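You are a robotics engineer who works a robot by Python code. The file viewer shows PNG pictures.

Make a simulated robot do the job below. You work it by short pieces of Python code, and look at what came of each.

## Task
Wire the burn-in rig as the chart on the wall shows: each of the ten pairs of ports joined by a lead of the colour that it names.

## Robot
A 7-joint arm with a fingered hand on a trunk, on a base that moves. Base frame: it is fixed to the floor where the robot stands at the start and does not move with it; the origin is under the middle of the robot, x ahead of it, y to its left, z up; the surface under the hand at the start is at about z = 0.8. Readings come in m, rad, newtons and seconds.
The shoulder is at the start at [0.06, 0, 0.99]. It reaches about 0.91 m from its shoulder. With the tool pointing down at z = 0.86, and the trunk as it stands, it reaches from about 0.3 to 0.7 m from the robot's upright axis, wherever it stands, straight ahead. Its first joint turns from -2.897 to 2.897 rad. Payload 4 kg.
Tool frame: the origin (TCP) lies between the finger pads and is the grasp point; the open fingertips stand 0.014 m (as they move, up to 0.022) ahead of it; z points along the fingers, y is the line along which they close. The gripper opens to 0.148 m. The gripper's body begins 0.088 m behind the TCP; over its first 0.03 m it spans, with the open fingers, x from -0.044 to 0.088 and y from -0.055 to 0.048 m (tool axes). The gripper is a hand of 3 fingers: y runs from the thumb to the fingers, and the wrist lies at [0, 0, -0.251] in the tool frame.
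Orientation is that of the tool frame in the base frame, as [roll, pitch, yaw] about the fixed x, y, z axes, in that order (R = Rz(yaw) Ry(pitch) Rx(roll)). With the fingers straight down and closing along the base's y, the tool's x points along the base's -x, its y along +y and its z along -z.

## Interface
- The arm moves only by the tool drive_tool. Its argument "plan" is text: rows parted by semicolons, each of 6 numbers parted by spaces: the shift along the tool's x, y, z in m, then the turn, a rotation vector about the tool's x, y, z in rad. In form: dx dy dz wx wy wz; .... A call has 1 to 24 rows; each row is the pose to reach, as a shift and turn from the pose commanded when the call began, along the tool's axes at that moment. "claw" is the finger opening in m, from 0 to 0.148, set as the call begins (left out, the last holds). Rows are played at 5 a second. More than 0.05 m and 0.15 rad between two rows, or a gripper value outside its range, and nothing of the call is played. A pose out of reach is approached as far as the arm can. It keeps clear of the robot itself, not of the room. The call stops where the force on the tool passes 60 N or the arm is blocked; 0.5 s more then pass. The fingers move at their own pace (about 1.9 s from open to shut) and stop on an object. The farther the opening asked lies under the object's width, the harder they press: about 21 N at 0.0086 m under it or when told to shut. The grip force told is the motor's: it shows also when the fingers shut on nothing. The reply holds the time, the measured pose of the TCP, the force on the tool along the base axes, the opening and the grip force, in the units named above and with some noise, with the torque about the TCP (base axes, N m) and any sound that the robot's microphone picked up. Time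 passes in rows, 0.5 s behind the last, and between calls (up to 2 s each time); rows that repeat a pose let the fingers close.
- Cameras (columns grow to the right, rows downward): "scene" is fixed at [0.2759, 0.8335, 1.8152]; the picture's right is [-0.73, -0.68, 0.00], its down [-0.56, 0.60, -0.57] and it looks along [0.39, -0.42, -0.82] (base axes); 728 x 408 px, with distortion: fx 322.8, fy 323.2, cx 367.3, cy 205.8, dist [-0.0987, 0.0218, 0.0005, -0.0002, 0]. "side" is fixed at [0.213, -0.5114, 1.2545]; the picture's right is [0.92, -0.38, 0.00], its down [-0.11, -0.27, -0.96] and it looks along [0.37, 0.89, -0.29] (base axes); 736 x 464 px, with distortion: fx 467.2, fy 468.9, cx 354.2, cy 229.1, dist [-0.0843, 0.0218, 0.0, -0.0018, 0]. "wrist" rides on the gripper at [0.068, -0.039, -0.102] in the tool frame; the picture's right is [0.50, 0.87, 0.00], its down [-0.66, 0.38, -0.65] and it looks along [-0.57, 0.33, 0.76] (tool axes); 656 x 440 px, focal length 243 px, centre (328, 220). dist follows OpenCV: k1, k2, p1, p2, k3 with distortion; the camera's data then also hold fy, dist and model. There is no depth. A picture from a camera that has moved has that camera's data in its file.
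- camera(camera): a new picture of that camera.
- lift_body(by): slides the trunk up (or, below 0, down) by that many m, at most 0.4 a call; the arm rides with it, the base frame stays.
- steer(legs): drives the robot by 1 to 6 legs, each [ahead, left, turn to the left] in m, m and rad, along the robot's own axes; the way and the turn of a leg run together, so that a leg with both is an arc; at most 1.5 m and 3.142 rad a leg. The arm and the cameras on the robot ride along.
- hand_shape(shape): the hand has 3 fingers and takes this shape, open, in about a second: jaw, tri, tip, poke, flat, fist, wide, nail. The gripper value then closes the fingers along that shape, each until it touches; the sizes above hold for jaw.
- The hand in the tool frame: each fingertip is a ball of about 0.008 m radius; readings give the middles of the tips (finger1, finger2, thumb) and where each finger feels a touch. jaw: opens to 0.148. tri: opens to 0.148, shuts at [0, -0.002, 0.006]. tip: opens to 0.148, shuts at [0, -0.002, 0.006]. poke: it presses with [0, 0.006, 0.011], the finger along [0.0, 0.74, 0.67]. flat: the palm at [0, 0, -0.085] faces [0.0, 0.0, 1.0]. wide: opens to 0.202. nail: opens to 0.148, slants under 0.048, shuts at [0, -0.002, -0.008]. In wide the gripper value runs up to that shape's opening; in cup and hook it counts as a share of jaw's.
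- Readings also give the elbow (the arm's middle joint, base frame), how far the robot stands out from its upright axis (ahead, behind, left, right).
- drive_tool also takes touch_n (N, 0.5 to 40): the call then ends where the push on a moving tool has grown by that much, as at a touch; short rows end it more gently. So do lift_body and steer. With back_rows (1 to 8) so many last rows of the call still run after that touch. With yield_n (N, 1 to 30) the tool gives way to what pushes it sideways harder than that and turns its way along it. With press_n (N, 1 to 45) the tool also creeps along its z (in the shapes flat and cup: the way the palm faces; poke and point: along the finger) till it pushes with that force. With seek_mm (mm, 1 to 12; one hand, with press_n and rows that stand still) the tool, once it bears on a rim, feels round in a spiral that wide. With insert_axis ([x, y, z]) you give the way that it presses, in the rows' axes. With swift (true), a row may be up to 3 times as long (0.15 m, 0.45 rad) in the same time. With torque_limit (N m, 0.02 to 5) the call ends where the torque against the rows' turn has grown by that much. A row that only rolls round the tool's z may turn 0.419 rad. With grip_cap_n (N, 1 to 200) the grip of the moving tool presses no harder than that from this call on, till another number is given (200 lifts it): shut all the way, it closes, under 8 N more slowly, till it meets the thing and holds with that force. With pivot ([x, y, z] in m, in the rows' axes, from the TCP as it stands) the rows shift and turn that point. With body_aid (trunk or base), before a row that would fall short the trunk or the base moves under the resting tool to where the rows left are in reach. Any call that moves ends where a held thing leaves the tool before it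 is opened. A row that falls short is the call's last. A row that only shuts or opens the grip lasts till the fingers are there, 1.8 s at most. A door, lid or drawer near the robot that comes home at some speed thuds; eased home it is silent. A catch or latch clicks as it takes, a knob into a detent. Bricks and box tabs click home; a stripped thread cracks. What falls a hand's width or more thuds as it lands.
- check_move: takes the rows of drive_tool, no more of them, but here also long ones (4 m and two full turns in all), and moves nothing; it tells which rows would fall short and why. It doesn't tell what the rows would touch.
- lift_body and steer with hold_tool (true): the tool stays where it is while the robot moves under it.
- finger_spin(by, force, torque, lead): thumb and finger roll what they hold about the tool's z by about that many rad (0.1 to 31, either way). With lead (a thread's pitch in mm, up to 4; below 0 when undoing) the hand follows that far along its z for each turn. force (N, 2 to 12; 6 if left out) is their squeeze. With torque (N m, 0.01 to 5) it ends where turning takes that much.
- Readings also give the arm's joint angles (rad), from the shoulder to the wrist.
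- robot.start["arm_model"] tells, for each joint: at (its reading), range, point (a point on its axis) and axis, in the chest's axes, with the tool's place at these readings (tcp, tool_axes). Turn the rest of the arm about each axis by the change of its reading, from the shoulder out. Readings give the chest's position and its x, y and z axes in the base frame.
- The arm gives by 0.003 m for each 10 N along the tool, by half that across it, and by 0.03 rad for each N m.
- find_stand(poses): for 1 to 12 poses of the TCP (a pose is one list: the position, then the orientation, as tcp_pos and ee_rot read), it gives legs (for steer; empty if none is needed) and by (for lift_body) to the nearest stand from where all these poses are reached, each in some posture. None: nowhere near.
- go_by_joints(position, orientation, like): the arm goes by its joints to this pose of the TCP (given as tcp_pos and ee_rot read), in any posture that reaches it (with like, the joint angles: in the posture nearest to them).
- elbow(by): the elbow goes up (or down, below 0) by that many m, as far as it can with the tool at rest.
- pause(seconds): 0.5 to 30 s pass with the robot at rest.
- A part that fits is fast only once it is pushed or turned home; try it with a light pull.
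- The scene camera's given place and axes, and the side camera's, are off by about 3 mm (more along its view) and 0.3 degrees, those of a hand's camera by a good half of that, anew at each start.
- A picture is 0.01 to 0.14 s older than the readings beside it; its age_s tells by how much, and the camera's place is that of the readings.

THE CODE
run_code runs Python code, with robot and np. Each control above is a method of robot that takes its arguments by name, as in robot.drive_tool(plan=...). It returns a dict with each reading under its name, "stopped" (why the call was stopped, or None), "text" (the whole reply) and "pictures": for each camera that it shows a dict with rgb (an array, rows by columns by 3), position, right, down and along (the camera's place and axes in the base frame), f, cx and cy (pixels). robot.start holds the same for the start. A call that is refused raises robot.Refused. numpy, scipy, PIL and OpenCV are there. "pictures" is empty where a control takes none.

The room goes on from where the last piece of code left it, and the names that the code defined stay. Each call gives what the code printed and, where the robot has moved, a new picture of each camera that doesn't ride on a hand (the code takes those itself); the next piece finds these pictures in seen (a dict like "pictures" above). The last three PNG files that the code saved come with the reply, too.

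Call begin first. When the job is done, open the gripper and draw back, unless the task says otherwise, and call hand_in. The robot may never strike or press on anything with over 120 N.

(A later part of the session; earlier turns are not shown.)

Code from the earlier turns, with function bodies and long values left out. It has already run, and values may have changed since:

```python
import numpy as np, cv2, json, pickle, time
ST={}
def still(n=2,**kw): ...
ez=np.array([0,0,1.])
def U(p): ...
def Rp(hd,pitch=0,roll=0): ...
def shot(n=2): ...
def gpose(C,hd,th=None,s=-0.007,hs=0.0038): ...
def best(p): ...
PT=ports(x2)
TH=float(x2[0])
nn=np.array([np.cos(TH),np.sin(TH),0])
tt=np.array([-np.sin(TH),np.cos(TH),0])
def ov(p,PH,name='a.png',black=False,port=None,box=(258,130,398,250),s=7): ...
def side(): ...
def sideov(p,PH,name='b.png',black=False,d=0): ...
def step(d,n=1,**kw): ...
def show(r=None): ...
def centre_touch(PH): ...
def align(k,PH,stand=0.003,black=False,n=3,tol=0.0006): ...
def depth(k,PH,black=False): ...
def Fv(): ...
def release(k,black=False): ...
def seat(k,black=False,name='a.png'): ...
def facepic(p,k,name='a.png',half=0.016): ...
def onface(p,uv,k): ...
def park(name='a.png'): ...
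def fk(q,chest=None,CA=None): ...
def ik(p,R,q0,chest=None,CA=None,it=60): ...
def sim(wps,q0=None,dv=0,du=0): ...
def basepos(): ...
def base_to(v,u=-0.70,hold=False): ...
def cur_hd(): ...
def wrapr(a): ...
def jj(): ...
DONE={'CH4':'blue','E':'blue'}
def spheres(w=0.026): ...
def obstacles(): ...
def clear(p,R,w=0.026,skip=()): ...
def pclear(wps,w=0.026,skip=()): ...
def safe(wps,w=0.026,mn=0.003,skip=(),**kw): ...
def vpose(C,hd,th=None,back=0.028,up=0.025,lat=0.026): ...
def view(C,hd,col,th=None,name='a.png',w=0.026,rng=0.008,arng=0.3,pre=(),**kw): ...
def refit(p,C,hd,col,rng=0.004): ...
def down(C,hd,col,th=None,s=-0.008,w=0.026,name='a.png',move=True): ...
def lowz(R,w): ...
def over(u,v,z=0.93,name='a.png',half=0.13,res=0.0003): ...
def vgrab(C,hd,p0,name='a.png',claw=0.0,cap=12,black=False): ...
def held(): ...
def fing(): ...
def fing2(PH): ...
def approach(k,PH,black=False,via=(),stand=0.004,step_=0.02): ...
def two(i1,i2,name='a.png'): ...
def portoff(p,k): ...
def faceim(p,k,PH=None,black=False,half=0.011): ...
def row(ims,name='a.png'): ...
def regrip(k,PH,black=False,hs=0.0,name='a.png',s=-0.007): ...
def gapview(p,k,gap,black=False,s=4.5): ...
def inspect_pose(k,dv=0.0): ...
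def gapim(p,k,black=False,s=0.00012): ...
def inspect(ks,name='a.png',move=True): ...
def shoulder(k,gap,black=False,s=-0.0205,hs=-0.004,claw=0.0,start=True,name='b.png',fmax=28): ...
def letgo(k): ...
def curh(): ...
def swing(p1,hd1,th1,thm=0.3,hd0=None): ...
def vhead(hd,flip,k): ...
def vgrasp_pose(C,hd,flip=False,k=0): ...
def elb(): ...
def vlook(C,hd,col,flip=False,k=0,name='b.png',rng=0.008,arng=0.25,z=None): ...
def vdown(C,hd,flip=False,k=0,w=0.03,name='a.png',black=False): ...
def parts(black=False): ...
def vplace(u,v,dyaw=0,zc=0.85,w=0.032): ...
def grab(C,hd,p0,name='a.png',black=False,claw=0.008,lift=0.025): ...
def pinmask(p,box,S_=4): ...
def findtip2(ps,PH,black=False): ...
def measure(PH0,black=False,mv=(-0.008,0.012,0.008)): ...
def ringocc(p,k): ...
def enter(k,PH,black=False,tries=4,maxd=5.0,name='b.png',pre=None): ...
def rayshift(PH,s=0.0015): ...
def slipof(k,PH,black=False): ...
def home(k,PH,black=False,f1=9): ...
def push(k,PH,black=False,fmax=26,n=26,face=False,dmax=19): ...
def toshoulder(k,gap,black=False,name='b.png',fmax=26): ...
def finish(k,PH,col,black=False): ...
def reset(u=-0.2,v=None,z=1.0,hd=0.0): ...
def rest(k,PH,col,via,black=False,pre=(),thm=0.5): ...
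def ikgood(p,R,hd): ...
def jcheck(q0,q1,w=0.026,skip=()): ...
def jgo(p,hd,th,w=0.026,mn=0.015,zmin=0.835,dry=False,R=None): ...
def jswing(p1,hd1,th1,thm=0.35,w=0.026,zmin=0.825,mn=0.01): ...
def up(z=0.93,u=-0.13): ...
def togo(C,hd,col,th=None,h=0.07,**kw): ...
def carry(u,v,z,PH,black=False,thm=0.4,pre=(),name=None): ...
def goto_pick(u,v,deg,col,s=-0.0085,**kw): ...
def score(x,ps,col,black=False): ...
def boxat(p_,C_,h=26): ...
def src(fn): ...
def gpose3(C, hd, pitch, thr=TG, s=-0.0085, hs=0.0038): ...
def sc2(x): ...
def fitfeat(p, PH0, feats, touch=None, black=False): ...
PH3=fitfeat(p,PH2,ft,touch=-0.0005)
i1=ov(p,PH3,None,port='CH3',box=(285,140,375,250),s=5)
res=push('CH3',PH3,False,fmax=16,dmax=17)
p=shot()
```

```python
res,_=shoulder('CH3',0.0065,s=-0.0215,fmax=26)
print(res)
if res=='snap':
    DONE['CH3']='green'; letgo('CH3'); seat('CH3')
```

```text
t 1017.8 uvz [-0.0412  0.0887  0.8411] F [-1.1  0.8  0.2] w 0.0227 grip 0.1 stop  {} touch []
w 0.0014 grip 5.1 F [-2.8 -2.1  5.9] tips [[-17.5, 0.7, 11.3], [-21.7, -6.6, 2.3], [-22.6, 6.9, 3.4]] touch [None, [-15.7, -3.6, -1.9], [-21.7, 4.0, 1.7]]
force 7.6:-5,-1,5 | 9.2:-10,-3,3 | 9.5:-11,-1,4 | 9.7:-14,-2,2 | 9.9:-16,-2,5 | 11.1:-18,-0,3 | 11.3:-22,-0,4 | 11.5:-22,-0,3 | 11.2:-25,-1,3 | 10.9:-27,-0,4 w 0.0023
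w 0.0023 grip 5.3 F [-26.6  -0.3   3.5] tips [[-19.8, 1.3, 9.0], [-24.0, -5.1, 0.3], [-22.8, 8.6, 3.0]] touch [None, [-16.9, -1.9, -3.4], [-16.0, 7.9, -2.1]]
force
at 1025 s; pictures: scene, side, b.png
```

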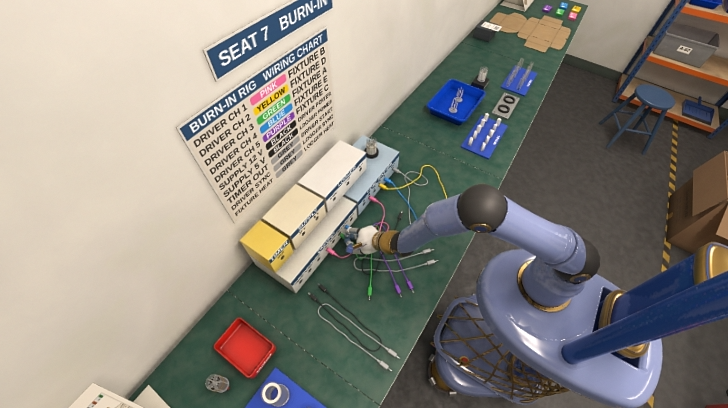

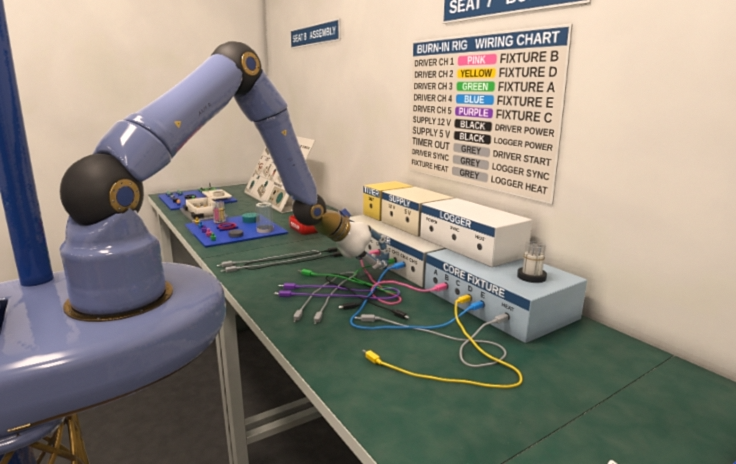

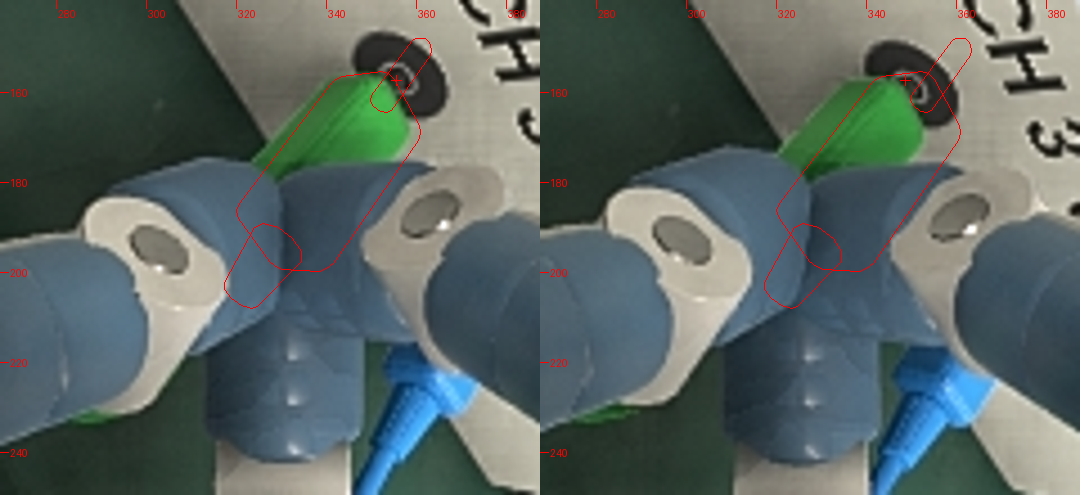

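```python
letgo('CH3')
step(-0.02*tt,2)
pA=shot(); sd=side()
i1=gapview(pA,'CH3',0.0065,s=7)
step(-0.03*tt+0.02*nn,3)
pB=shot()
i2=gapview(pB,'CH3',0.0065,s=7)
row([i1,i2],'a.png'); seat('CH3',name='b.png'); src(regrip)
```

```text
t 1028.0 uvz [-0.0456  0.0854  0.8474] F [ 0.1 -0.   0.5] w 0.0221 grip 0.1 stop  {} touch []
t 1029.2 uvz [-0.0564  0.0868  0.8677] F [1.2 0.1 0.3] w 0.0221 grip 0.0 stop  {} touch []
regrip : black to_bool if_false2 0.011 jump_forward1 0.014 =>L; depth k, PH black ()3 0.001 * =>dp; Fv ()0 0 subscr unary_negative =>F; F 1.5 bool(>) if_false23 step nn unary_negative F * 0.0003 * 1 ()2 ; still 3 0.022 ('claw',) ()2 ; shot ()0 =>p; show ()0 ; PT k subscr nn dp, L - 0.013 - * + =>Cp; proj p, Cp ()2 astype|self int ()1 =>c; overlay p, Cp Rp TH ()1 tuple2 list1 (268, 140, 388, 250) 4.5 None black ('black',) ()6 =>i1; gpose Cp TH None s, hs ('s', 'hs') ()5 unpack_sequence2 =>G, R; G best p ()1 - =>e; print 'shift' U O e + ()1 1000.0 * round|self 1 ()1 ()2 ; np linalg norm|self e ()1 0.009 bool(>) if_false24 row i1 list1 name ()2 ; RuntimeError 'regrip shift large' ()1 raise_varargs1 Rot from_matrix|self ST 'R' subscr T R @ ()1 as_rotvec|self ()0 =>rv; ST 'R' subscr T e @ =>dl; upd robot drive_tool|self ';' join|self dl rv tuple2 <code object <genexpr> at 0x7f6ecb169290, file "<string>", line 12> make_function set_function_attribute8 (0.33, 0.66, 1) get_iter ()0 ()1 ('plan',) ()1 ()1 ; still 4 0.0 ('claw',) ()2 ; shot ()0 =>p, p; 'tR' subscr T Cp best p ()1 - @ p 'tR' subscr T Rp TH ()1 @ tuple2 =>PHn; fing2 PHn ()1 ; row i1 ov p PHn None black, k (268, 140, 388, 250) 4.5 ('port', 'box', 's') ()7 list2 name ()2 ; PHn return_value
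at 1033 s; pictures: scene, side, a.png, b.png
```

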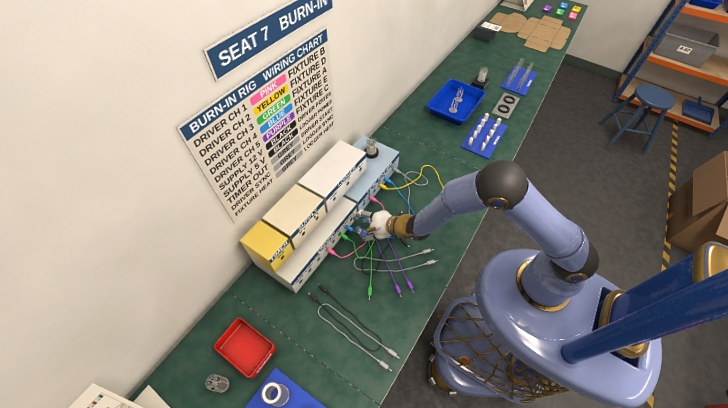

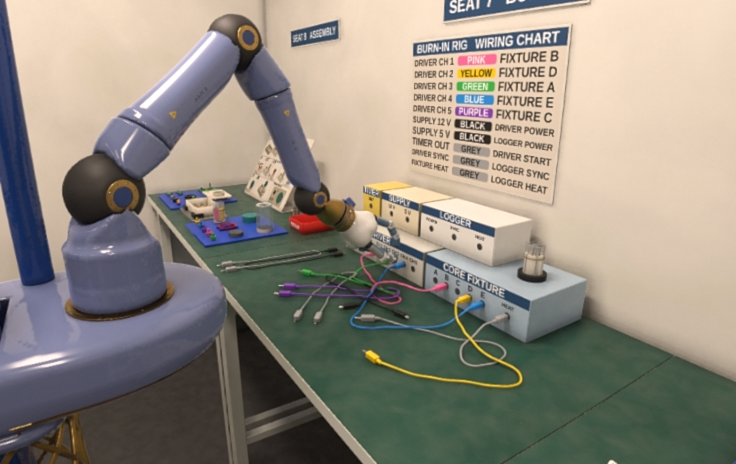

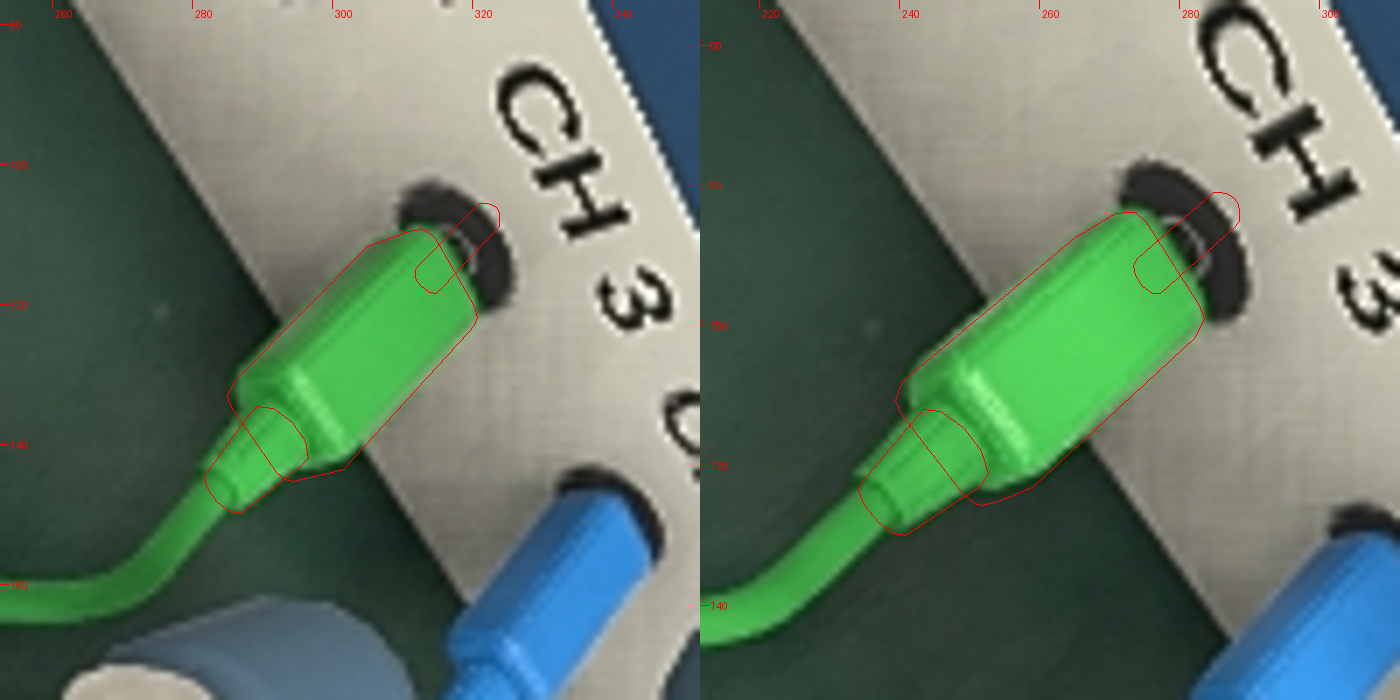

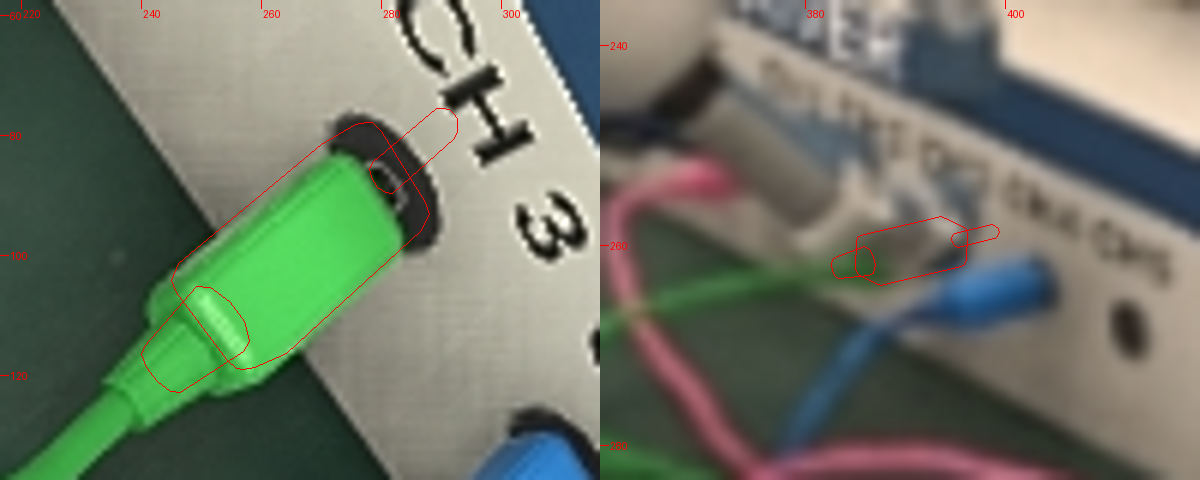

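```python
def push2(k,PH,black=False,fmax=16,n=30,dmax=15.5,g=0.00025,F0=np.zeros(3)):
    log=[];res='limit'
    for i in range(n):
        F=Fv()-F0; lat=np.hypot(F[1],F[2])
        fw=0.0014 if -F[0]<7 else 0.001
        if lat>1.6 and -F[0]>4: fw=0.0003
        dd=nn*fw+(np.clip(F[1],-4,4)*tt+np.clip(F[2],-4,4)*ez)*g*(lat>0.7)
        r=step(dd,1); F=Fv()-F0; dp=depth(k,PH,black)
        log.append(f"{dp:.1f}:{F[0]:.0f},{F[1]:.1f},{F[2]:.1f}"+(f" [{r['heard']}]" if 'heard' in r else ''))
        if 'heard' in r and ('snap' in str(r['heard']) or 'click' in str(r['heard'])): res='snap';break
        if r['stopped']: res='stopped '+r['stopped'];break
        if -F[0]>fmax: res='force';break
        if dp>dmax: res='deep';break
    print(res,' | '.join(log),'w',ST['r']['width']); return res
def sidegrip(k,gap,black=False,s=-0.009,hs=0.001,claw=0.006,start=True):
    Cp=PT[k]-nn*((0.011 if black else 0.014)+gap)
    G,R=gpose(Cp,TH,None,s=s,hs=hs)
    if start:
        safe([(G+0.05*ez-0.02*nn,R)],claw=0.022,w=0.022,skip=(k,))
        safe([(G+0.02*ez,R)],w=0.022,skip=(k,),mn=-0.002)
    p=shot(); e=G-best(p); step(e*[1,1,0],1); step(ez*e[2],max(1,int(abs(e[2])/0.004)))
    p=shot(); e=G-best(p)
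    if np.linalg.norm(e)>0.0008: step(e,1)
    show(); still(2,claw=0.016); still(3,claw=claw); p=shot()
    PHn=(p['tR'].T@(Cp-best(p)),p['tR'].T@Rp(TH)); fing2(PHn)
    return PHn,ov(p,PHn,None,black,k,box=(268,140,388,250),s=4.5)
PHn,i1=sidegrip('CH3',0.0065)
row([i1])
```

```text
t 1038.0 uvz [-0.0297  0.0878  0.8453] F [-0.2 -0.1  1.1] w 0.0219 grip 0.1 stop  {} touch []
w 0.0151 grip 14.7 F [-0.4  0.6  1.8] tips [[-5.8, 0.1, 14.8], [-8.1, -11.7, 4.1], [-9.0, 9.7, 3.6]] touch [[-0.8, -3.3, 6.4], [-8.3, -5.9, 5.0], [-9.6, 5.4, 2.8]]
at 1041 s; pictures: scene, side, a.png
```

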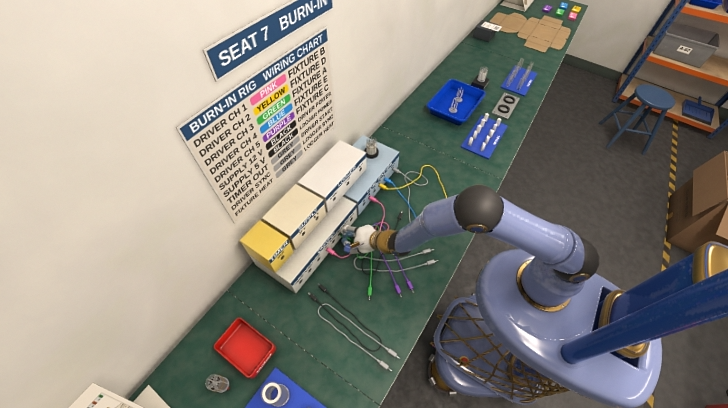

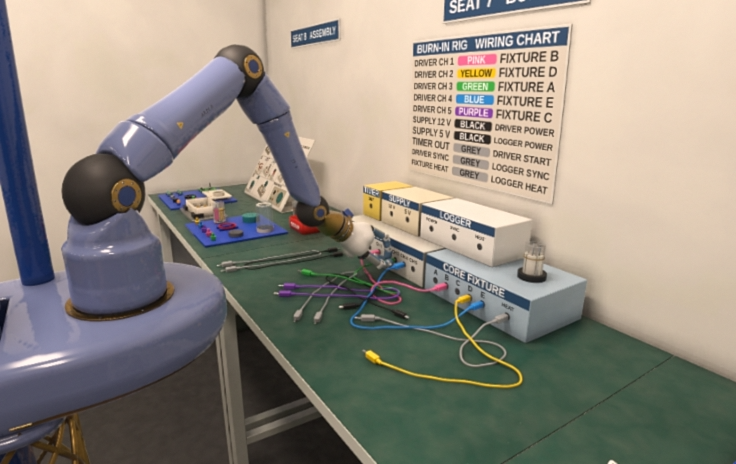

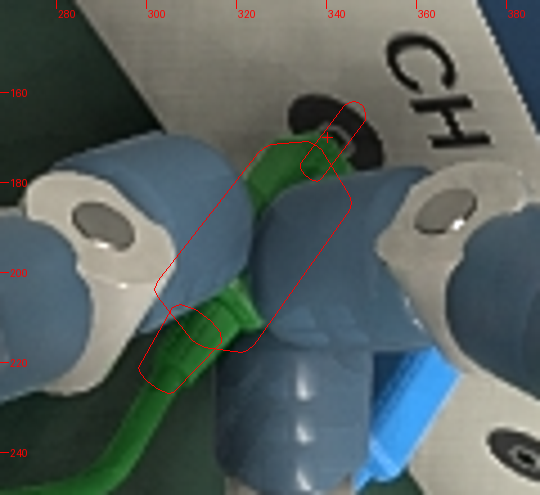

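```python
res=push2('CH3',PHn,fmax=18,dmax=17); fing2(PHn)
if res=='snap':
    DONE['CH3']='green'; letgo('CH3'); seat('CH3')
else:
    p=shot(0); ov(p,PHn,'a.png',port='CH3',box=(285,140,375,250),s=5)
```

```text
force 6.3:-2,0.1,2.0 | 6.5:-2,-0.0,2.8 | 8.2:-6,0.8,1.8 | 8.2:-7,0.9,2.0 | 8.4:-8,0.6,3.0 | 8.5:-8,0.5,0.1 | 6.9:-8,-0.9,-0.2 | 7.1:-10,-0.4,-0.5 | 8.5:-12,-0.6,0.3 | 8.7:-14,0.8,2.6 | 8.8:-15,-1.6,0.6 | 9.0:-14,-1.6,0.9 | 8.9:-14,0.6,-0.2 | 9.2:-16,-0.8,-0.3 | 9.4:-17,0.6,1.2 | 9.8:-16,-0.9,0.5 | 11.1:-18,-1.4,0.1 | 13.3:-19,0.2,-0.5 w 0.0162
w 0.0162 grip 21.0 F [-18.6   0.2  -0.5] tips [[-9.1, 0.3, 11.2], [-10.0, -10.3, 3.4], [-8.6, 11.0, 2.1]] touch [[-6.1, 0.1, 4.1], [-9.2, -7.1, 3.0], [-10.0, 5.3, 4.1]]
at 1049 s; pictures: scene, side, a.png
```

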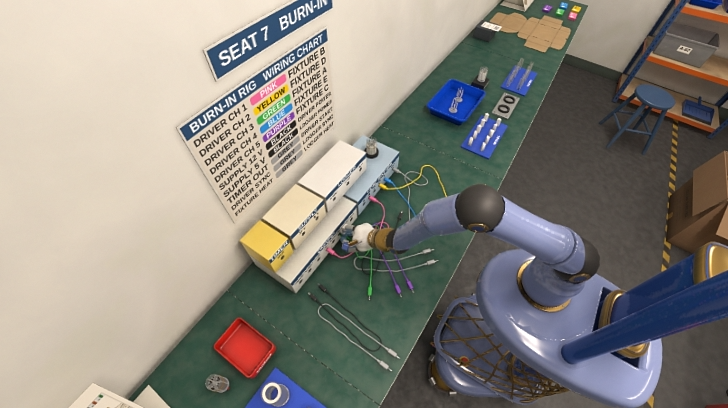

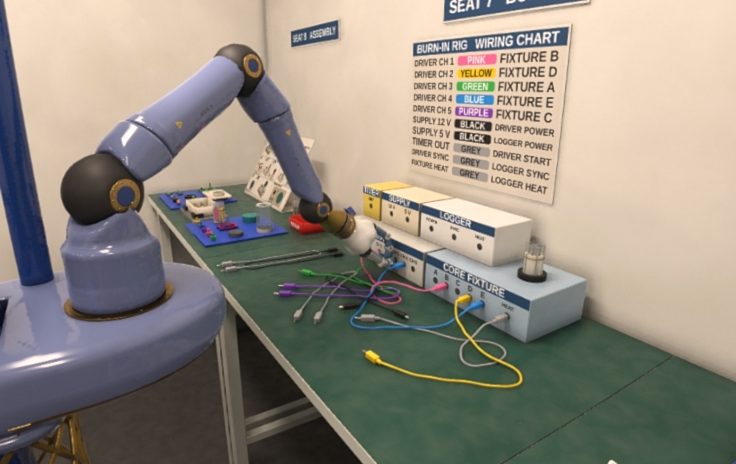

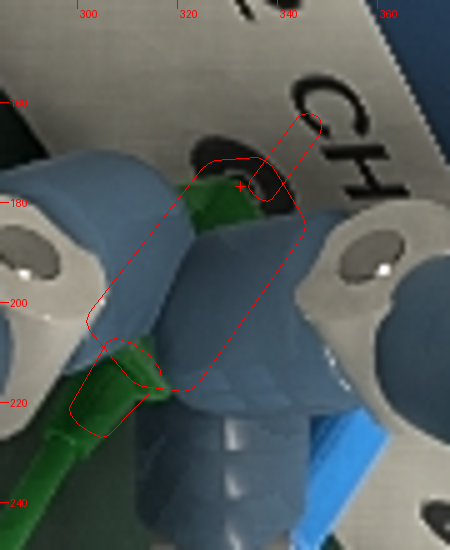

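```python
letgo('CH3')
inspect(['CH3','CH4'])
src(inspect); src(inspect_pose); src(gapim)
```

```text
t 1052.3 uvz [-0.0287  0.0881  0.8511] F [ 0.6  1.1 -0.1] w 0.0229 grip 0.0 stop  {} touch []
t 1053.5 uvz [-0.0378  0.0877  0.874 ] F [ 0.1  0.1 -0.6] w 0.0222 grip 0.0 stop  {} touch []
cam [0.0016 0.0665 0.9965]
inspect : np mean|self ks get_iter k swap2 list0 swap2 get_iter for_iter24 =>k; U PT k subscr ()1 1 subscr list_append2 jump_backward26 end_for ; swap2 =>k; ()1 =>vm, ks; 0 subscr =>k; inspect_pose k, vm U PT k subscr ()1 1 subscr - ()2 unpack_sequence2 =>P_, R; move to_bool if_false222 abs wrapr cur_hd ()0 0 subscr TH - np pi 3 / + ()1 ()1 0.3 bool(>) if_false123 U ST 'p' subscr ()1 =>p_; safe B min p_ 0 subscr P_ 0 subscr 0 * U P_ ()1 0 subscr + 0.03 - ()2 p_ 1 subscr max p_ 2 subscr P_ 2 subscr 0.03 + ()2 ()3 ST 'R' subscr tuple2 list1 0.023 -0.004 tuple DONE ()1 ('w', 'mn', 'skip') ()4 ; safe P_ 0.03 ez * + 0.02 nn * - R tuple2 P_, R tuple2 list2 0.01 0.023 1 ('claw', 'w', 'hold') ()4 ; shot ()0 =>p; print 'cam' U p 'position' subscr ()1 ()2 ; row ks get_iter k swap2 list0 swap2 get_iter for_iter14 =>k; gapim p, k ()2 list_append2 jump_backward16 end_for ; swap2 =>k; name ()2 ; p return_value swap2 ; swap2 =>k; reraise0 swap2 ; swap2 =>k; reraise0
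inspect_pose : PT k subscr 0.001 nn * - dv tt * + 0.158 ez * + =>cpos, cpos; RI CPN @ - RI tuple2 return_value
gapim : PT k subscr 0.013 nn * - =>Cp; rect p PT k subscr 0.014 nn * - tt unary_negative nn unary_negative 0.022 s ('half', 'res') ()6 unpack_sequence2 =>im, g; Image fromarray|self im None None slice2 70 -70 slice2 tuple2 subscr ()1 =>im; ImageDraw Draw|self im ()1 =>D_, D_; text|self (3, 3) k 'red' ('fill',) ()3 ; im return_value
at 1058 s; pictures: scene, side, a.png
```

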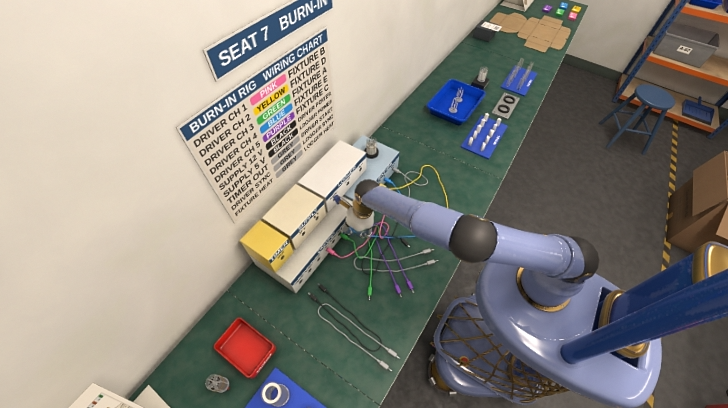

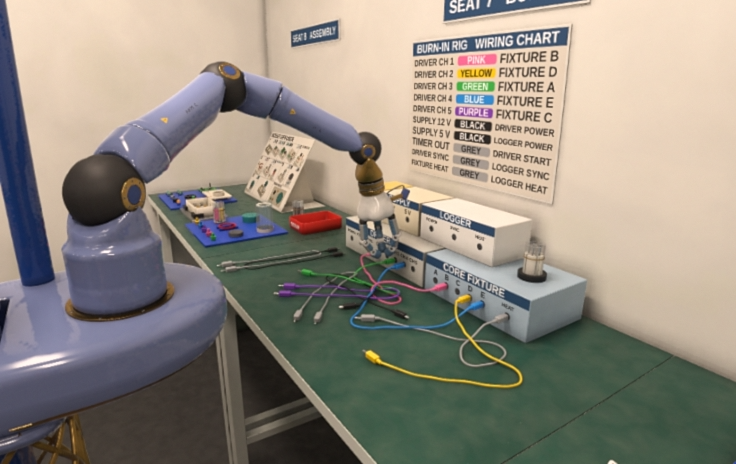

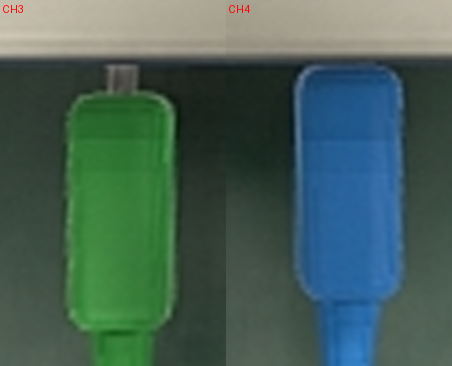

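```python
G,R=gpose(PT['CH3']-nn*0.018,TH,None)
safe([(ST['p']+0.02*ez-0.03*nn,ST['R']),(G+0.045*ez-0.03*nn-0.02*tt,R)],claw=0.022,w=0.022)
pC=shot()
row([gapview(pA,'CH4',0.0,s=4),gapview(pA,'CH3',0.0065,s=4),gapview(pC,'CH3',0.0065,s=4),gapview(pC,'CH4',0.0,s=4)],'a.png')
```

```text
at 1061 s; pictures: scene, side, a.png
```

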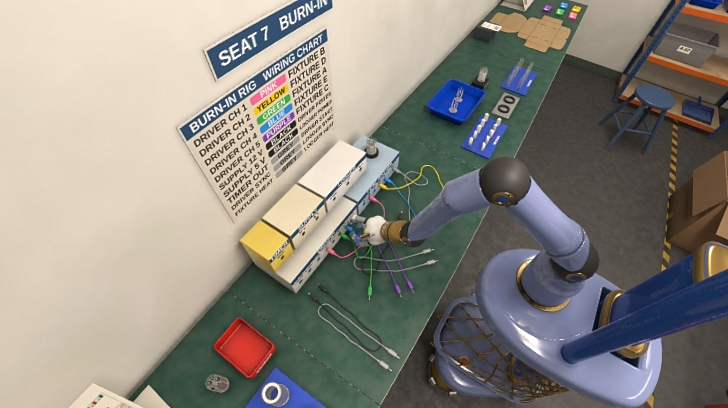

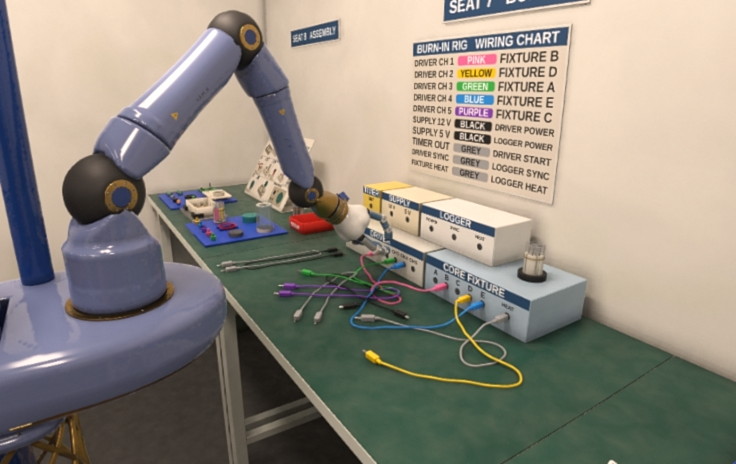

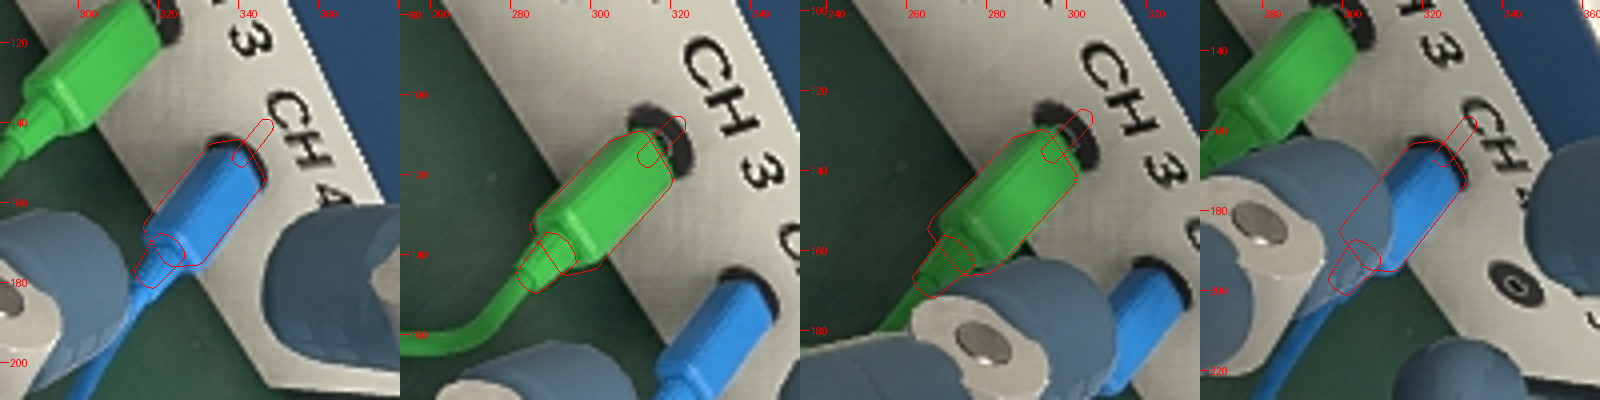

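```python
PHn,i1=sidegrip('CH3',0.0038,s=-0.0205,hs=-0.0035,claw=0.005)
row([i1])
```

```text
t 1065.7 uvz [-0.0366  0.0869  0.8413] F [-0.3  0.4  0.2] w 0.021 grip 0.2 stop  {} touch []
w 0.0156 grip 5.0 F [-0.7 -0.3  1.1] tips [[-8.0, -0.4, 13.7], [-17.6, -9.1, -0.8], [-19.2, 10.0, -2.4]] touch [[-3.5, -1.1, 6.3], [-15.4, -4.5, 0.1], [-15.2, 4.8, -2.5]]
at 1068 s; pictures: scene, side, a.png
```

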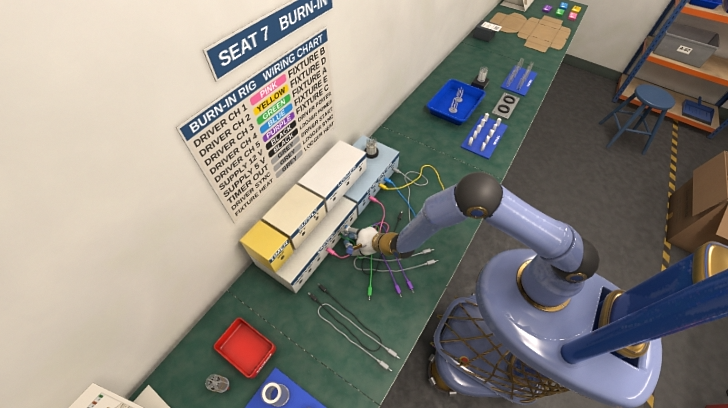

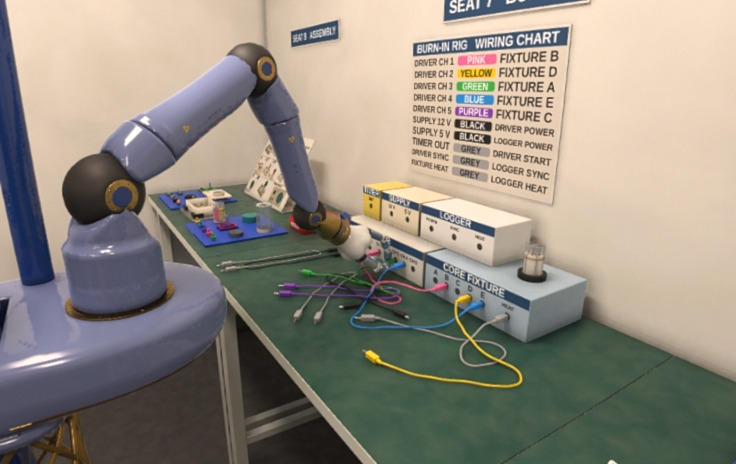

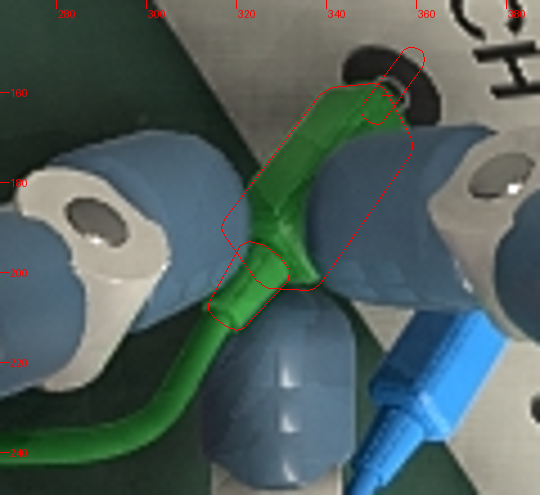

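```python
res=push2('CH3',PHn,fmax=26,dmax=19); fing2(PHn)
if res=='snap':
    DONE['CH3']='green'; letgo('CH3'); seat('CH3')
else:
    p=shot(0); ov(p,PHn,'a.png',port='CH3',box=(285,140,375,250),s=5)
```

```text
snap 9.4:-2,0.8,0.4 | 9.3:-4,0.2,0.7 | 9.2:-5,-0.4,1.7 | 9.3:-7,0.1,0.3 | 9.4:-9,0.0,2.0 | 9.5:-8,-0.8,0.9 | 9.6:-9,1.1,1.7 | 10.6:-10,0.5,0.2 | 12.3:-9,-0.1,0.9 [snap] w 0.0146
w 0.0146 grip 4.8 F [-9.  -0.1  0.9] tips [[-9.7, 0.1, 11.7], [-17.6, -9.1, -0.8], [-19.2, 10.0, -2.4]] touch [[-4.0, -0.2, 6.1], [-15.5, -5.2, -0.8], [-14.8, 7.0, -2.7]]
t 1074.8 uvz [-0.0388  0.0842  0.8418] F [1.1 0.7 0.2] w 0.024 grip 0.1 stop  {} touch []
t 1076.0 uvz [-0.048   0.0853  0.8628] F [1.1 0.3 0.8] w 0.024 grip 0.1 stop  {} touch []
at 1077 s; pictures: scene, side, a.png
```

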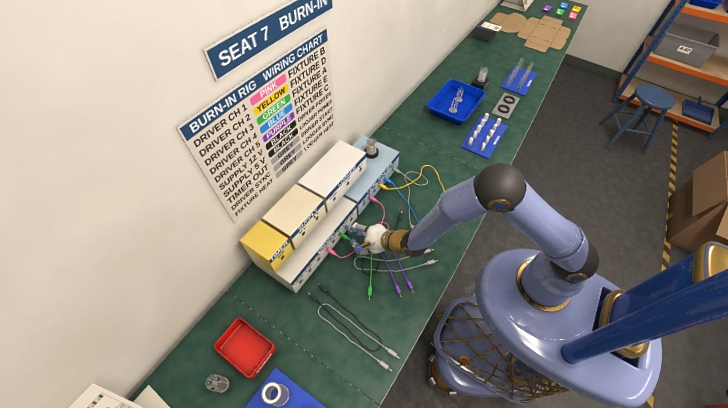

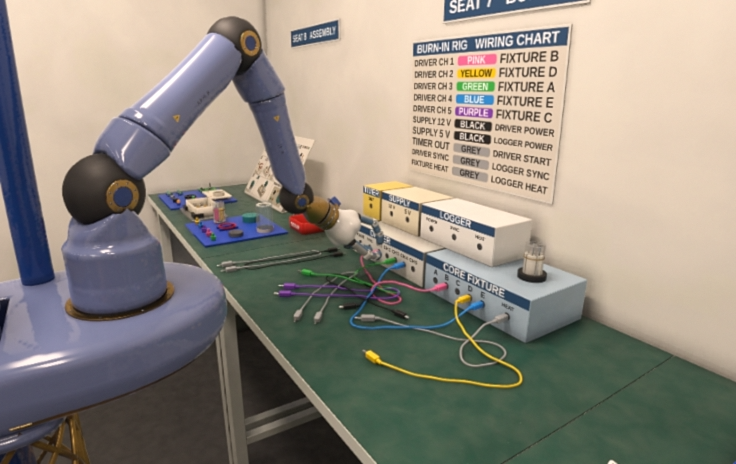

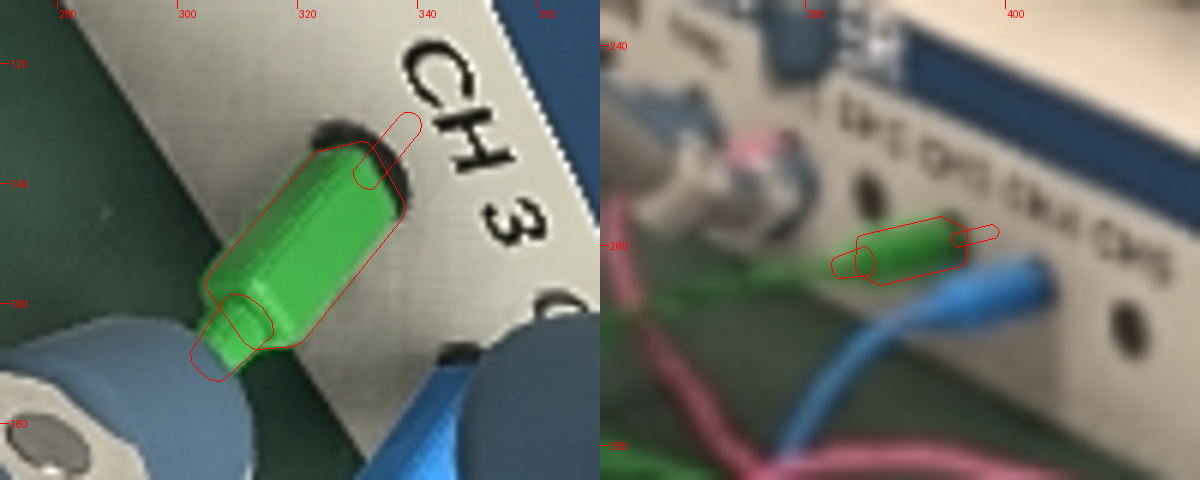

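```python
def look_in(k,PH,black=False,pre=None,name='a.png'):
    p=shot(); ims=([pre] if pre is not None else [])+[ov(p,PH,None,black,k,box=(290,130,385,240),s=5.5)]
    row(ims,name); fing2(PH); return p
def stageA(k,PH,via,black=False,pre=(),thm=0.5):
    carry(*via,PH,black,thm=thm,pre=pre); jj()
    PH1,i1=measure(PH,black); PH1=rayshift(PH1)
    d=np.linalg.norm(PH1[0]-PH[0]); i1.save('c.png'); assert d<0.007,'in-hand pose far from the pick pose'
    approach(k,PH1,black)
    return PH1,look_in(k,PH1,black,pre=i1.resize((605,605)))
def shoulder2(k,gap=0.005,black=False,start=False,claw=0.005):
    if not start:
        F=-Fv()[0]
        if F>1.5: step(-nn*F*0.0003,1)
        still(2,claw=0.018); step(-nn*0.004,3,claw=0.022)
    PHn,i1=sidegrip(k,gap,black,s=(-0.019 if black else -0.0205),hs=-0.0035,claw=claw,start=start)
    res=push2(k,PHn,black,fmax=24,dmax=19); fing2(PHn)
    p=shot(0); row([i1,ov(p,PHn,None,black,k,box=(268,140,388,250),s=4.5)],'b.png'); return res
def stageB(k,PH,col,black=False,entered=False):
    if not entered:
        ok=enter(k,PH,black,name='c.png'); oc=ringocc(shot(0),k); print('entered',ok,'ring',round(oc,2))
        if not ok or oc>0.6: return 'not entered'
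    res=push2(k,PH,black,fmax=11,dmax=(11.5 if black else 14.5))
    if res in('force','deep'):
        p=shot(0); ov(p,PH,'c.png',black,k,box=(290,130,385,240),s=5.5); fing2(PH); return res
    if res=='snap': done(k,col,black)
    return res
def done(k,col,black=False):
    DONE[k]=col; letgo(k); seat(k,black)
C,hd,p0=goto_pick(-0.195,0.197,119,'green')
print(U(C),np.degrees(hd-TH))
```

```text
fit [-0.1957  0.1934  0.806 ] 118.9 q 0.96
q [-0.094, 1.215, 0.012, 1.122, 0.838, 1.374, -1.346] elbow [-0.31 -0.02  1.2 ]
centre by [ 1.9 -0.1] q 0.82 dyaw 1.0 F [ 0.  -0.1 -0.3]
t 1092.7 uvz [-0.1929  0.1873  0.8206] F [-1.2 -1.   5.4] w 0.0259 grip 0.0 stop  {} touch [0, 1, 1]
[[9.3, -0.0, 27.5], [-9.2, -16.3, 2.3], [-8.5, 19.1, 2.7]] [None, [-0.0247, 0.0092, 0.0108], [-0.0046, -0.0215, 0.0151]]
[-0.1952  0.1948  0.806 ] 120.79833433148252
at 1093 s; pictures: scene, side, b.png
```

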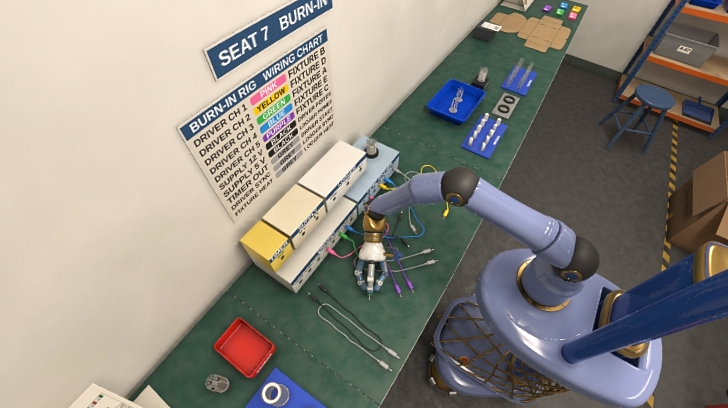

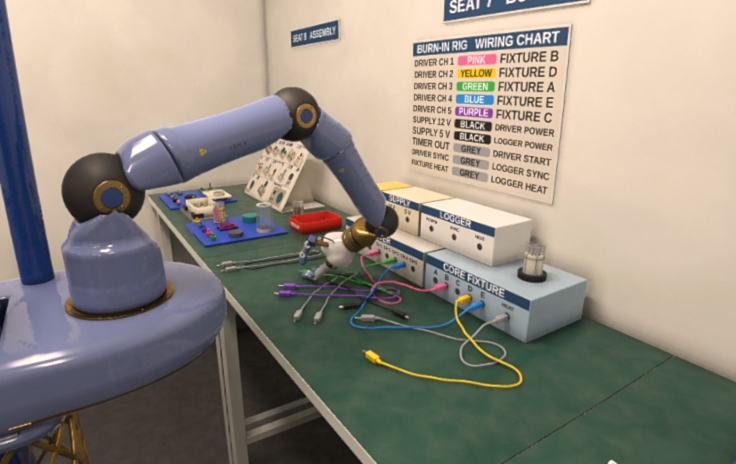

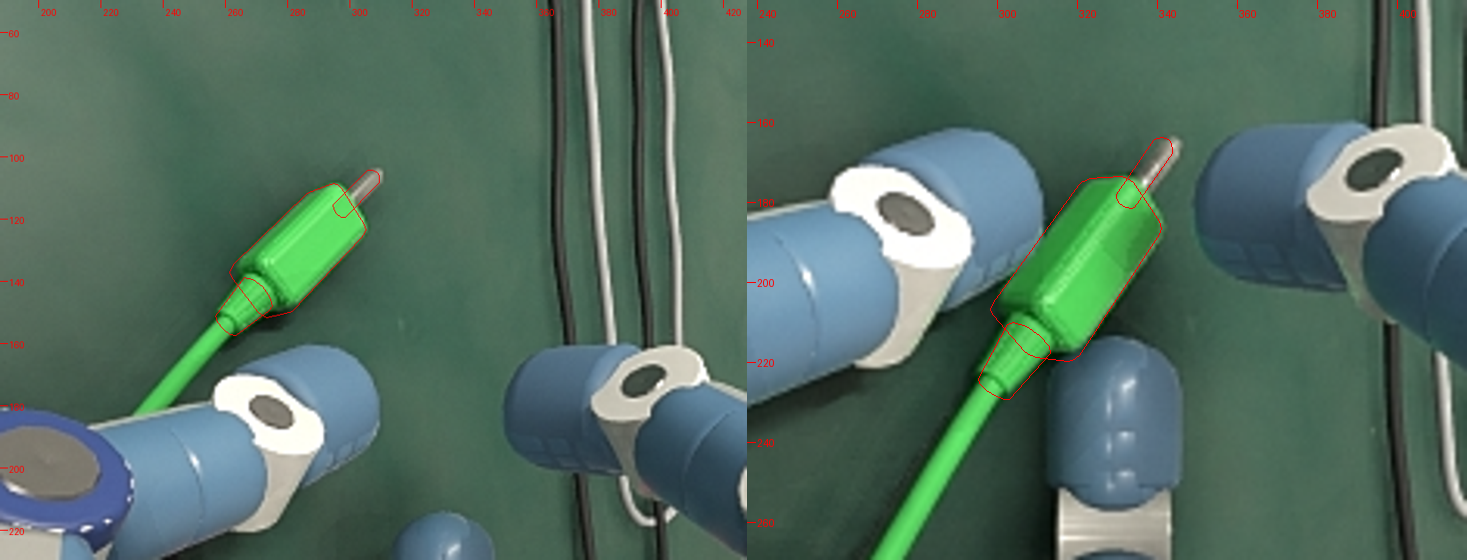

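```python
PH,PH1,p=grab(C,hd,p0,name=None)
PH1,p=stageA('A',PH,(-0.135,-0.05,0.875))
```

```text
w 0.0163 grip 20.9 F [0.6 0.4 7.5] tips [[-6.3, 1.8, 14.3], [-7.9, -10.4, 3.8], [-7.6, 11.1, 3.2]] touch [[-1.5, 0.8, 6.6], [-8.9, -4.9, 4.0], [-6.7, 6.5, 4.0]]
pinch at [-8.6  1.8  3.2]
w 0.0168 grip 9.7 F [ 0.1 -0.  -0.3] tips [[-5.3, -0.7, 13.7], [-9.7, -11.1, 2.5], [-8.4, 11.9, 2.8]] touch [None, [-8.2, -6.4, 3.3], [-8.5, 6.0, 3.0]]
tip [346.1337 161.0315]
inhand mm [1.6 0.1 0.1] yaw,pitch deg [0.6 1.2] res [-0.   0.2  0.   0. ]
posture differs [ 0.15  0.54  0.19  2.15 -0.65 -0.04  1.45] [0.176, 0.548, 0.225, 2.149, -0.227, -0.03, 1.014]
w 0.0153 grip 13.3 F [ 0.1 -0.3 -0.1] tips [[-9.6, 0.3, 11.8], [-8.4, -11.0, 3.1], [-8.2, 11.4, 3.1]] touch [[-4.9, 2.0, 3.7], [-8.7, -5.7, 3.8], [-8.5, 6.4, 3.9]]
q [0.005, 0.695, 0.01, 2.375, 0.007, -0.855, 1.044] elbow [-0.4  -0.05  1.35]
tip [341.7112 162.661 ]
pinch at [-8.3  0.1  3.3]
inhand mm [ 0.2  0.1 -0.3] yaw,pitch deg [ 0.9 -2.2] res [0.2 0.1 0.  0. ]
port seen off [ 0.   0.1 -0.7] tip err [-2.1  0.4 -0.9]
port seen off [ 0.   0.6 -0.4] tip err [0.4 0.6 0.8]
t 1119.5 uvz [-0.0394 -0.0662  0.8488] F [-0.4  0.2 -0.1] w 0.0094 grip 2.8 stop  {} touch [0, 1, 1]
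w 0.0094 grip 2.5 F [ 0.2 -0.3 -0.1] tips [[-1.6, 0.0, 16.6], [-6.9, -12.6, 5.8], [-7.8, 11.7, 3.6]] touch [None, [-7.3, -5.8, 4.8], [-7.7, 5.2, 4.7]]
at 1120 s; pictures: scene, side, c.png, a.png
```

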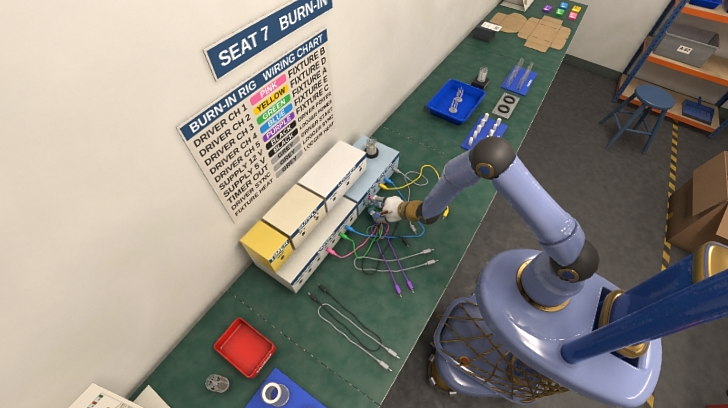

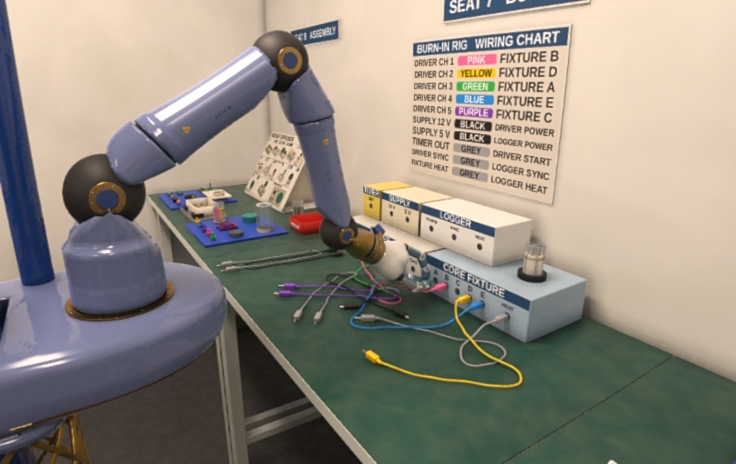

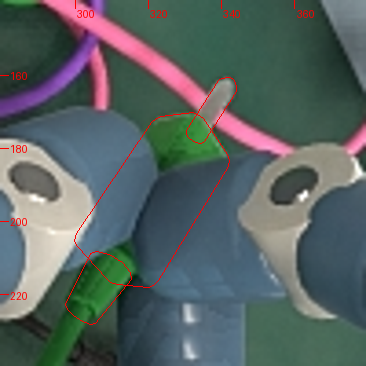

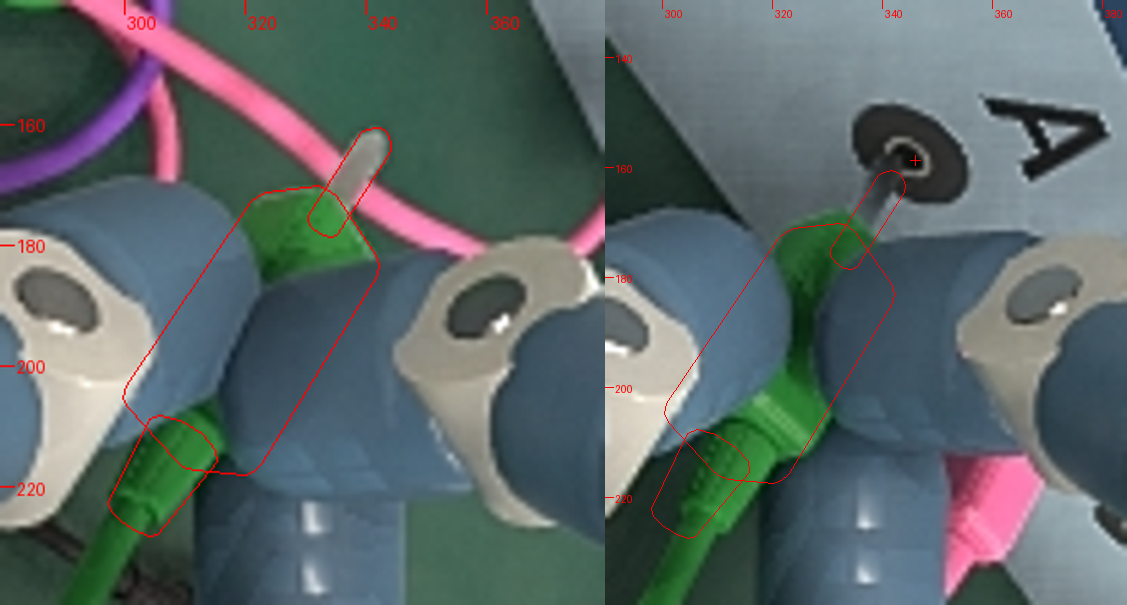

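```python
PH2=fitfeat(p,PH1,[(0.026,(341.3,160.3)),(-0.014,(316.3,208.5)),(-0.023,(307.5,223.5))])
step(-0.002*nn,1)
align('A',PH2,0.003,False,n=3)
print(stageB('A',PH2,'green'))
```

```text
d [2.  0.  1.3] [ 1.5 -4.8] res [ 0.1 -0.1 -1.4  1.3  1.  -1.2 -0.1  0.7  0.5  0.2 -0.3] axis yaw,pitch [ 1.4 -4.8] tip [-0.0022 -0.0652  0.8345]
port seen off [-0.  -0.2  0.6] tip err [-1.5  0.3 -0.6]
depth 1.8 [-1.2 -0.1  0.4] miss v,z [2.  2.5] ring -0.04
entered True ring -0.04
deep 1.9:-3,-0.0,0.9 | 3.2:-4,0.6,0.1 | 3.6:-5,-0.2,0.5 | 5.5:-4,0.5,0.6 | 6.4:-5,-0.9,0.0 | 8.6:-6,0.5,0.6 | 8.6:-6,0.2,0.2 | 11.6:-6,0.7,-0.9 | 11.7:-6,0.9,-0.5 | 14.0:-6,-0.9,-0.1 | 14.2:-6,-0.4,-0.3 | 17.8:-1,-1.1,-0.1 w 0.0094
w 0.0094 grip 2.9 F [-0.6 -1.1 -0.1] tips [[-4.1, -0.5, 14.5], [-10.1, -11.0, 4.4], [-9.3, 10.5, 3.1]] touch [None, [-9.9, -5.6, 4.6], [-10.5, 6.6, 2.9]]
deep
at 1132 s; pictures: scene, side, c.png
```

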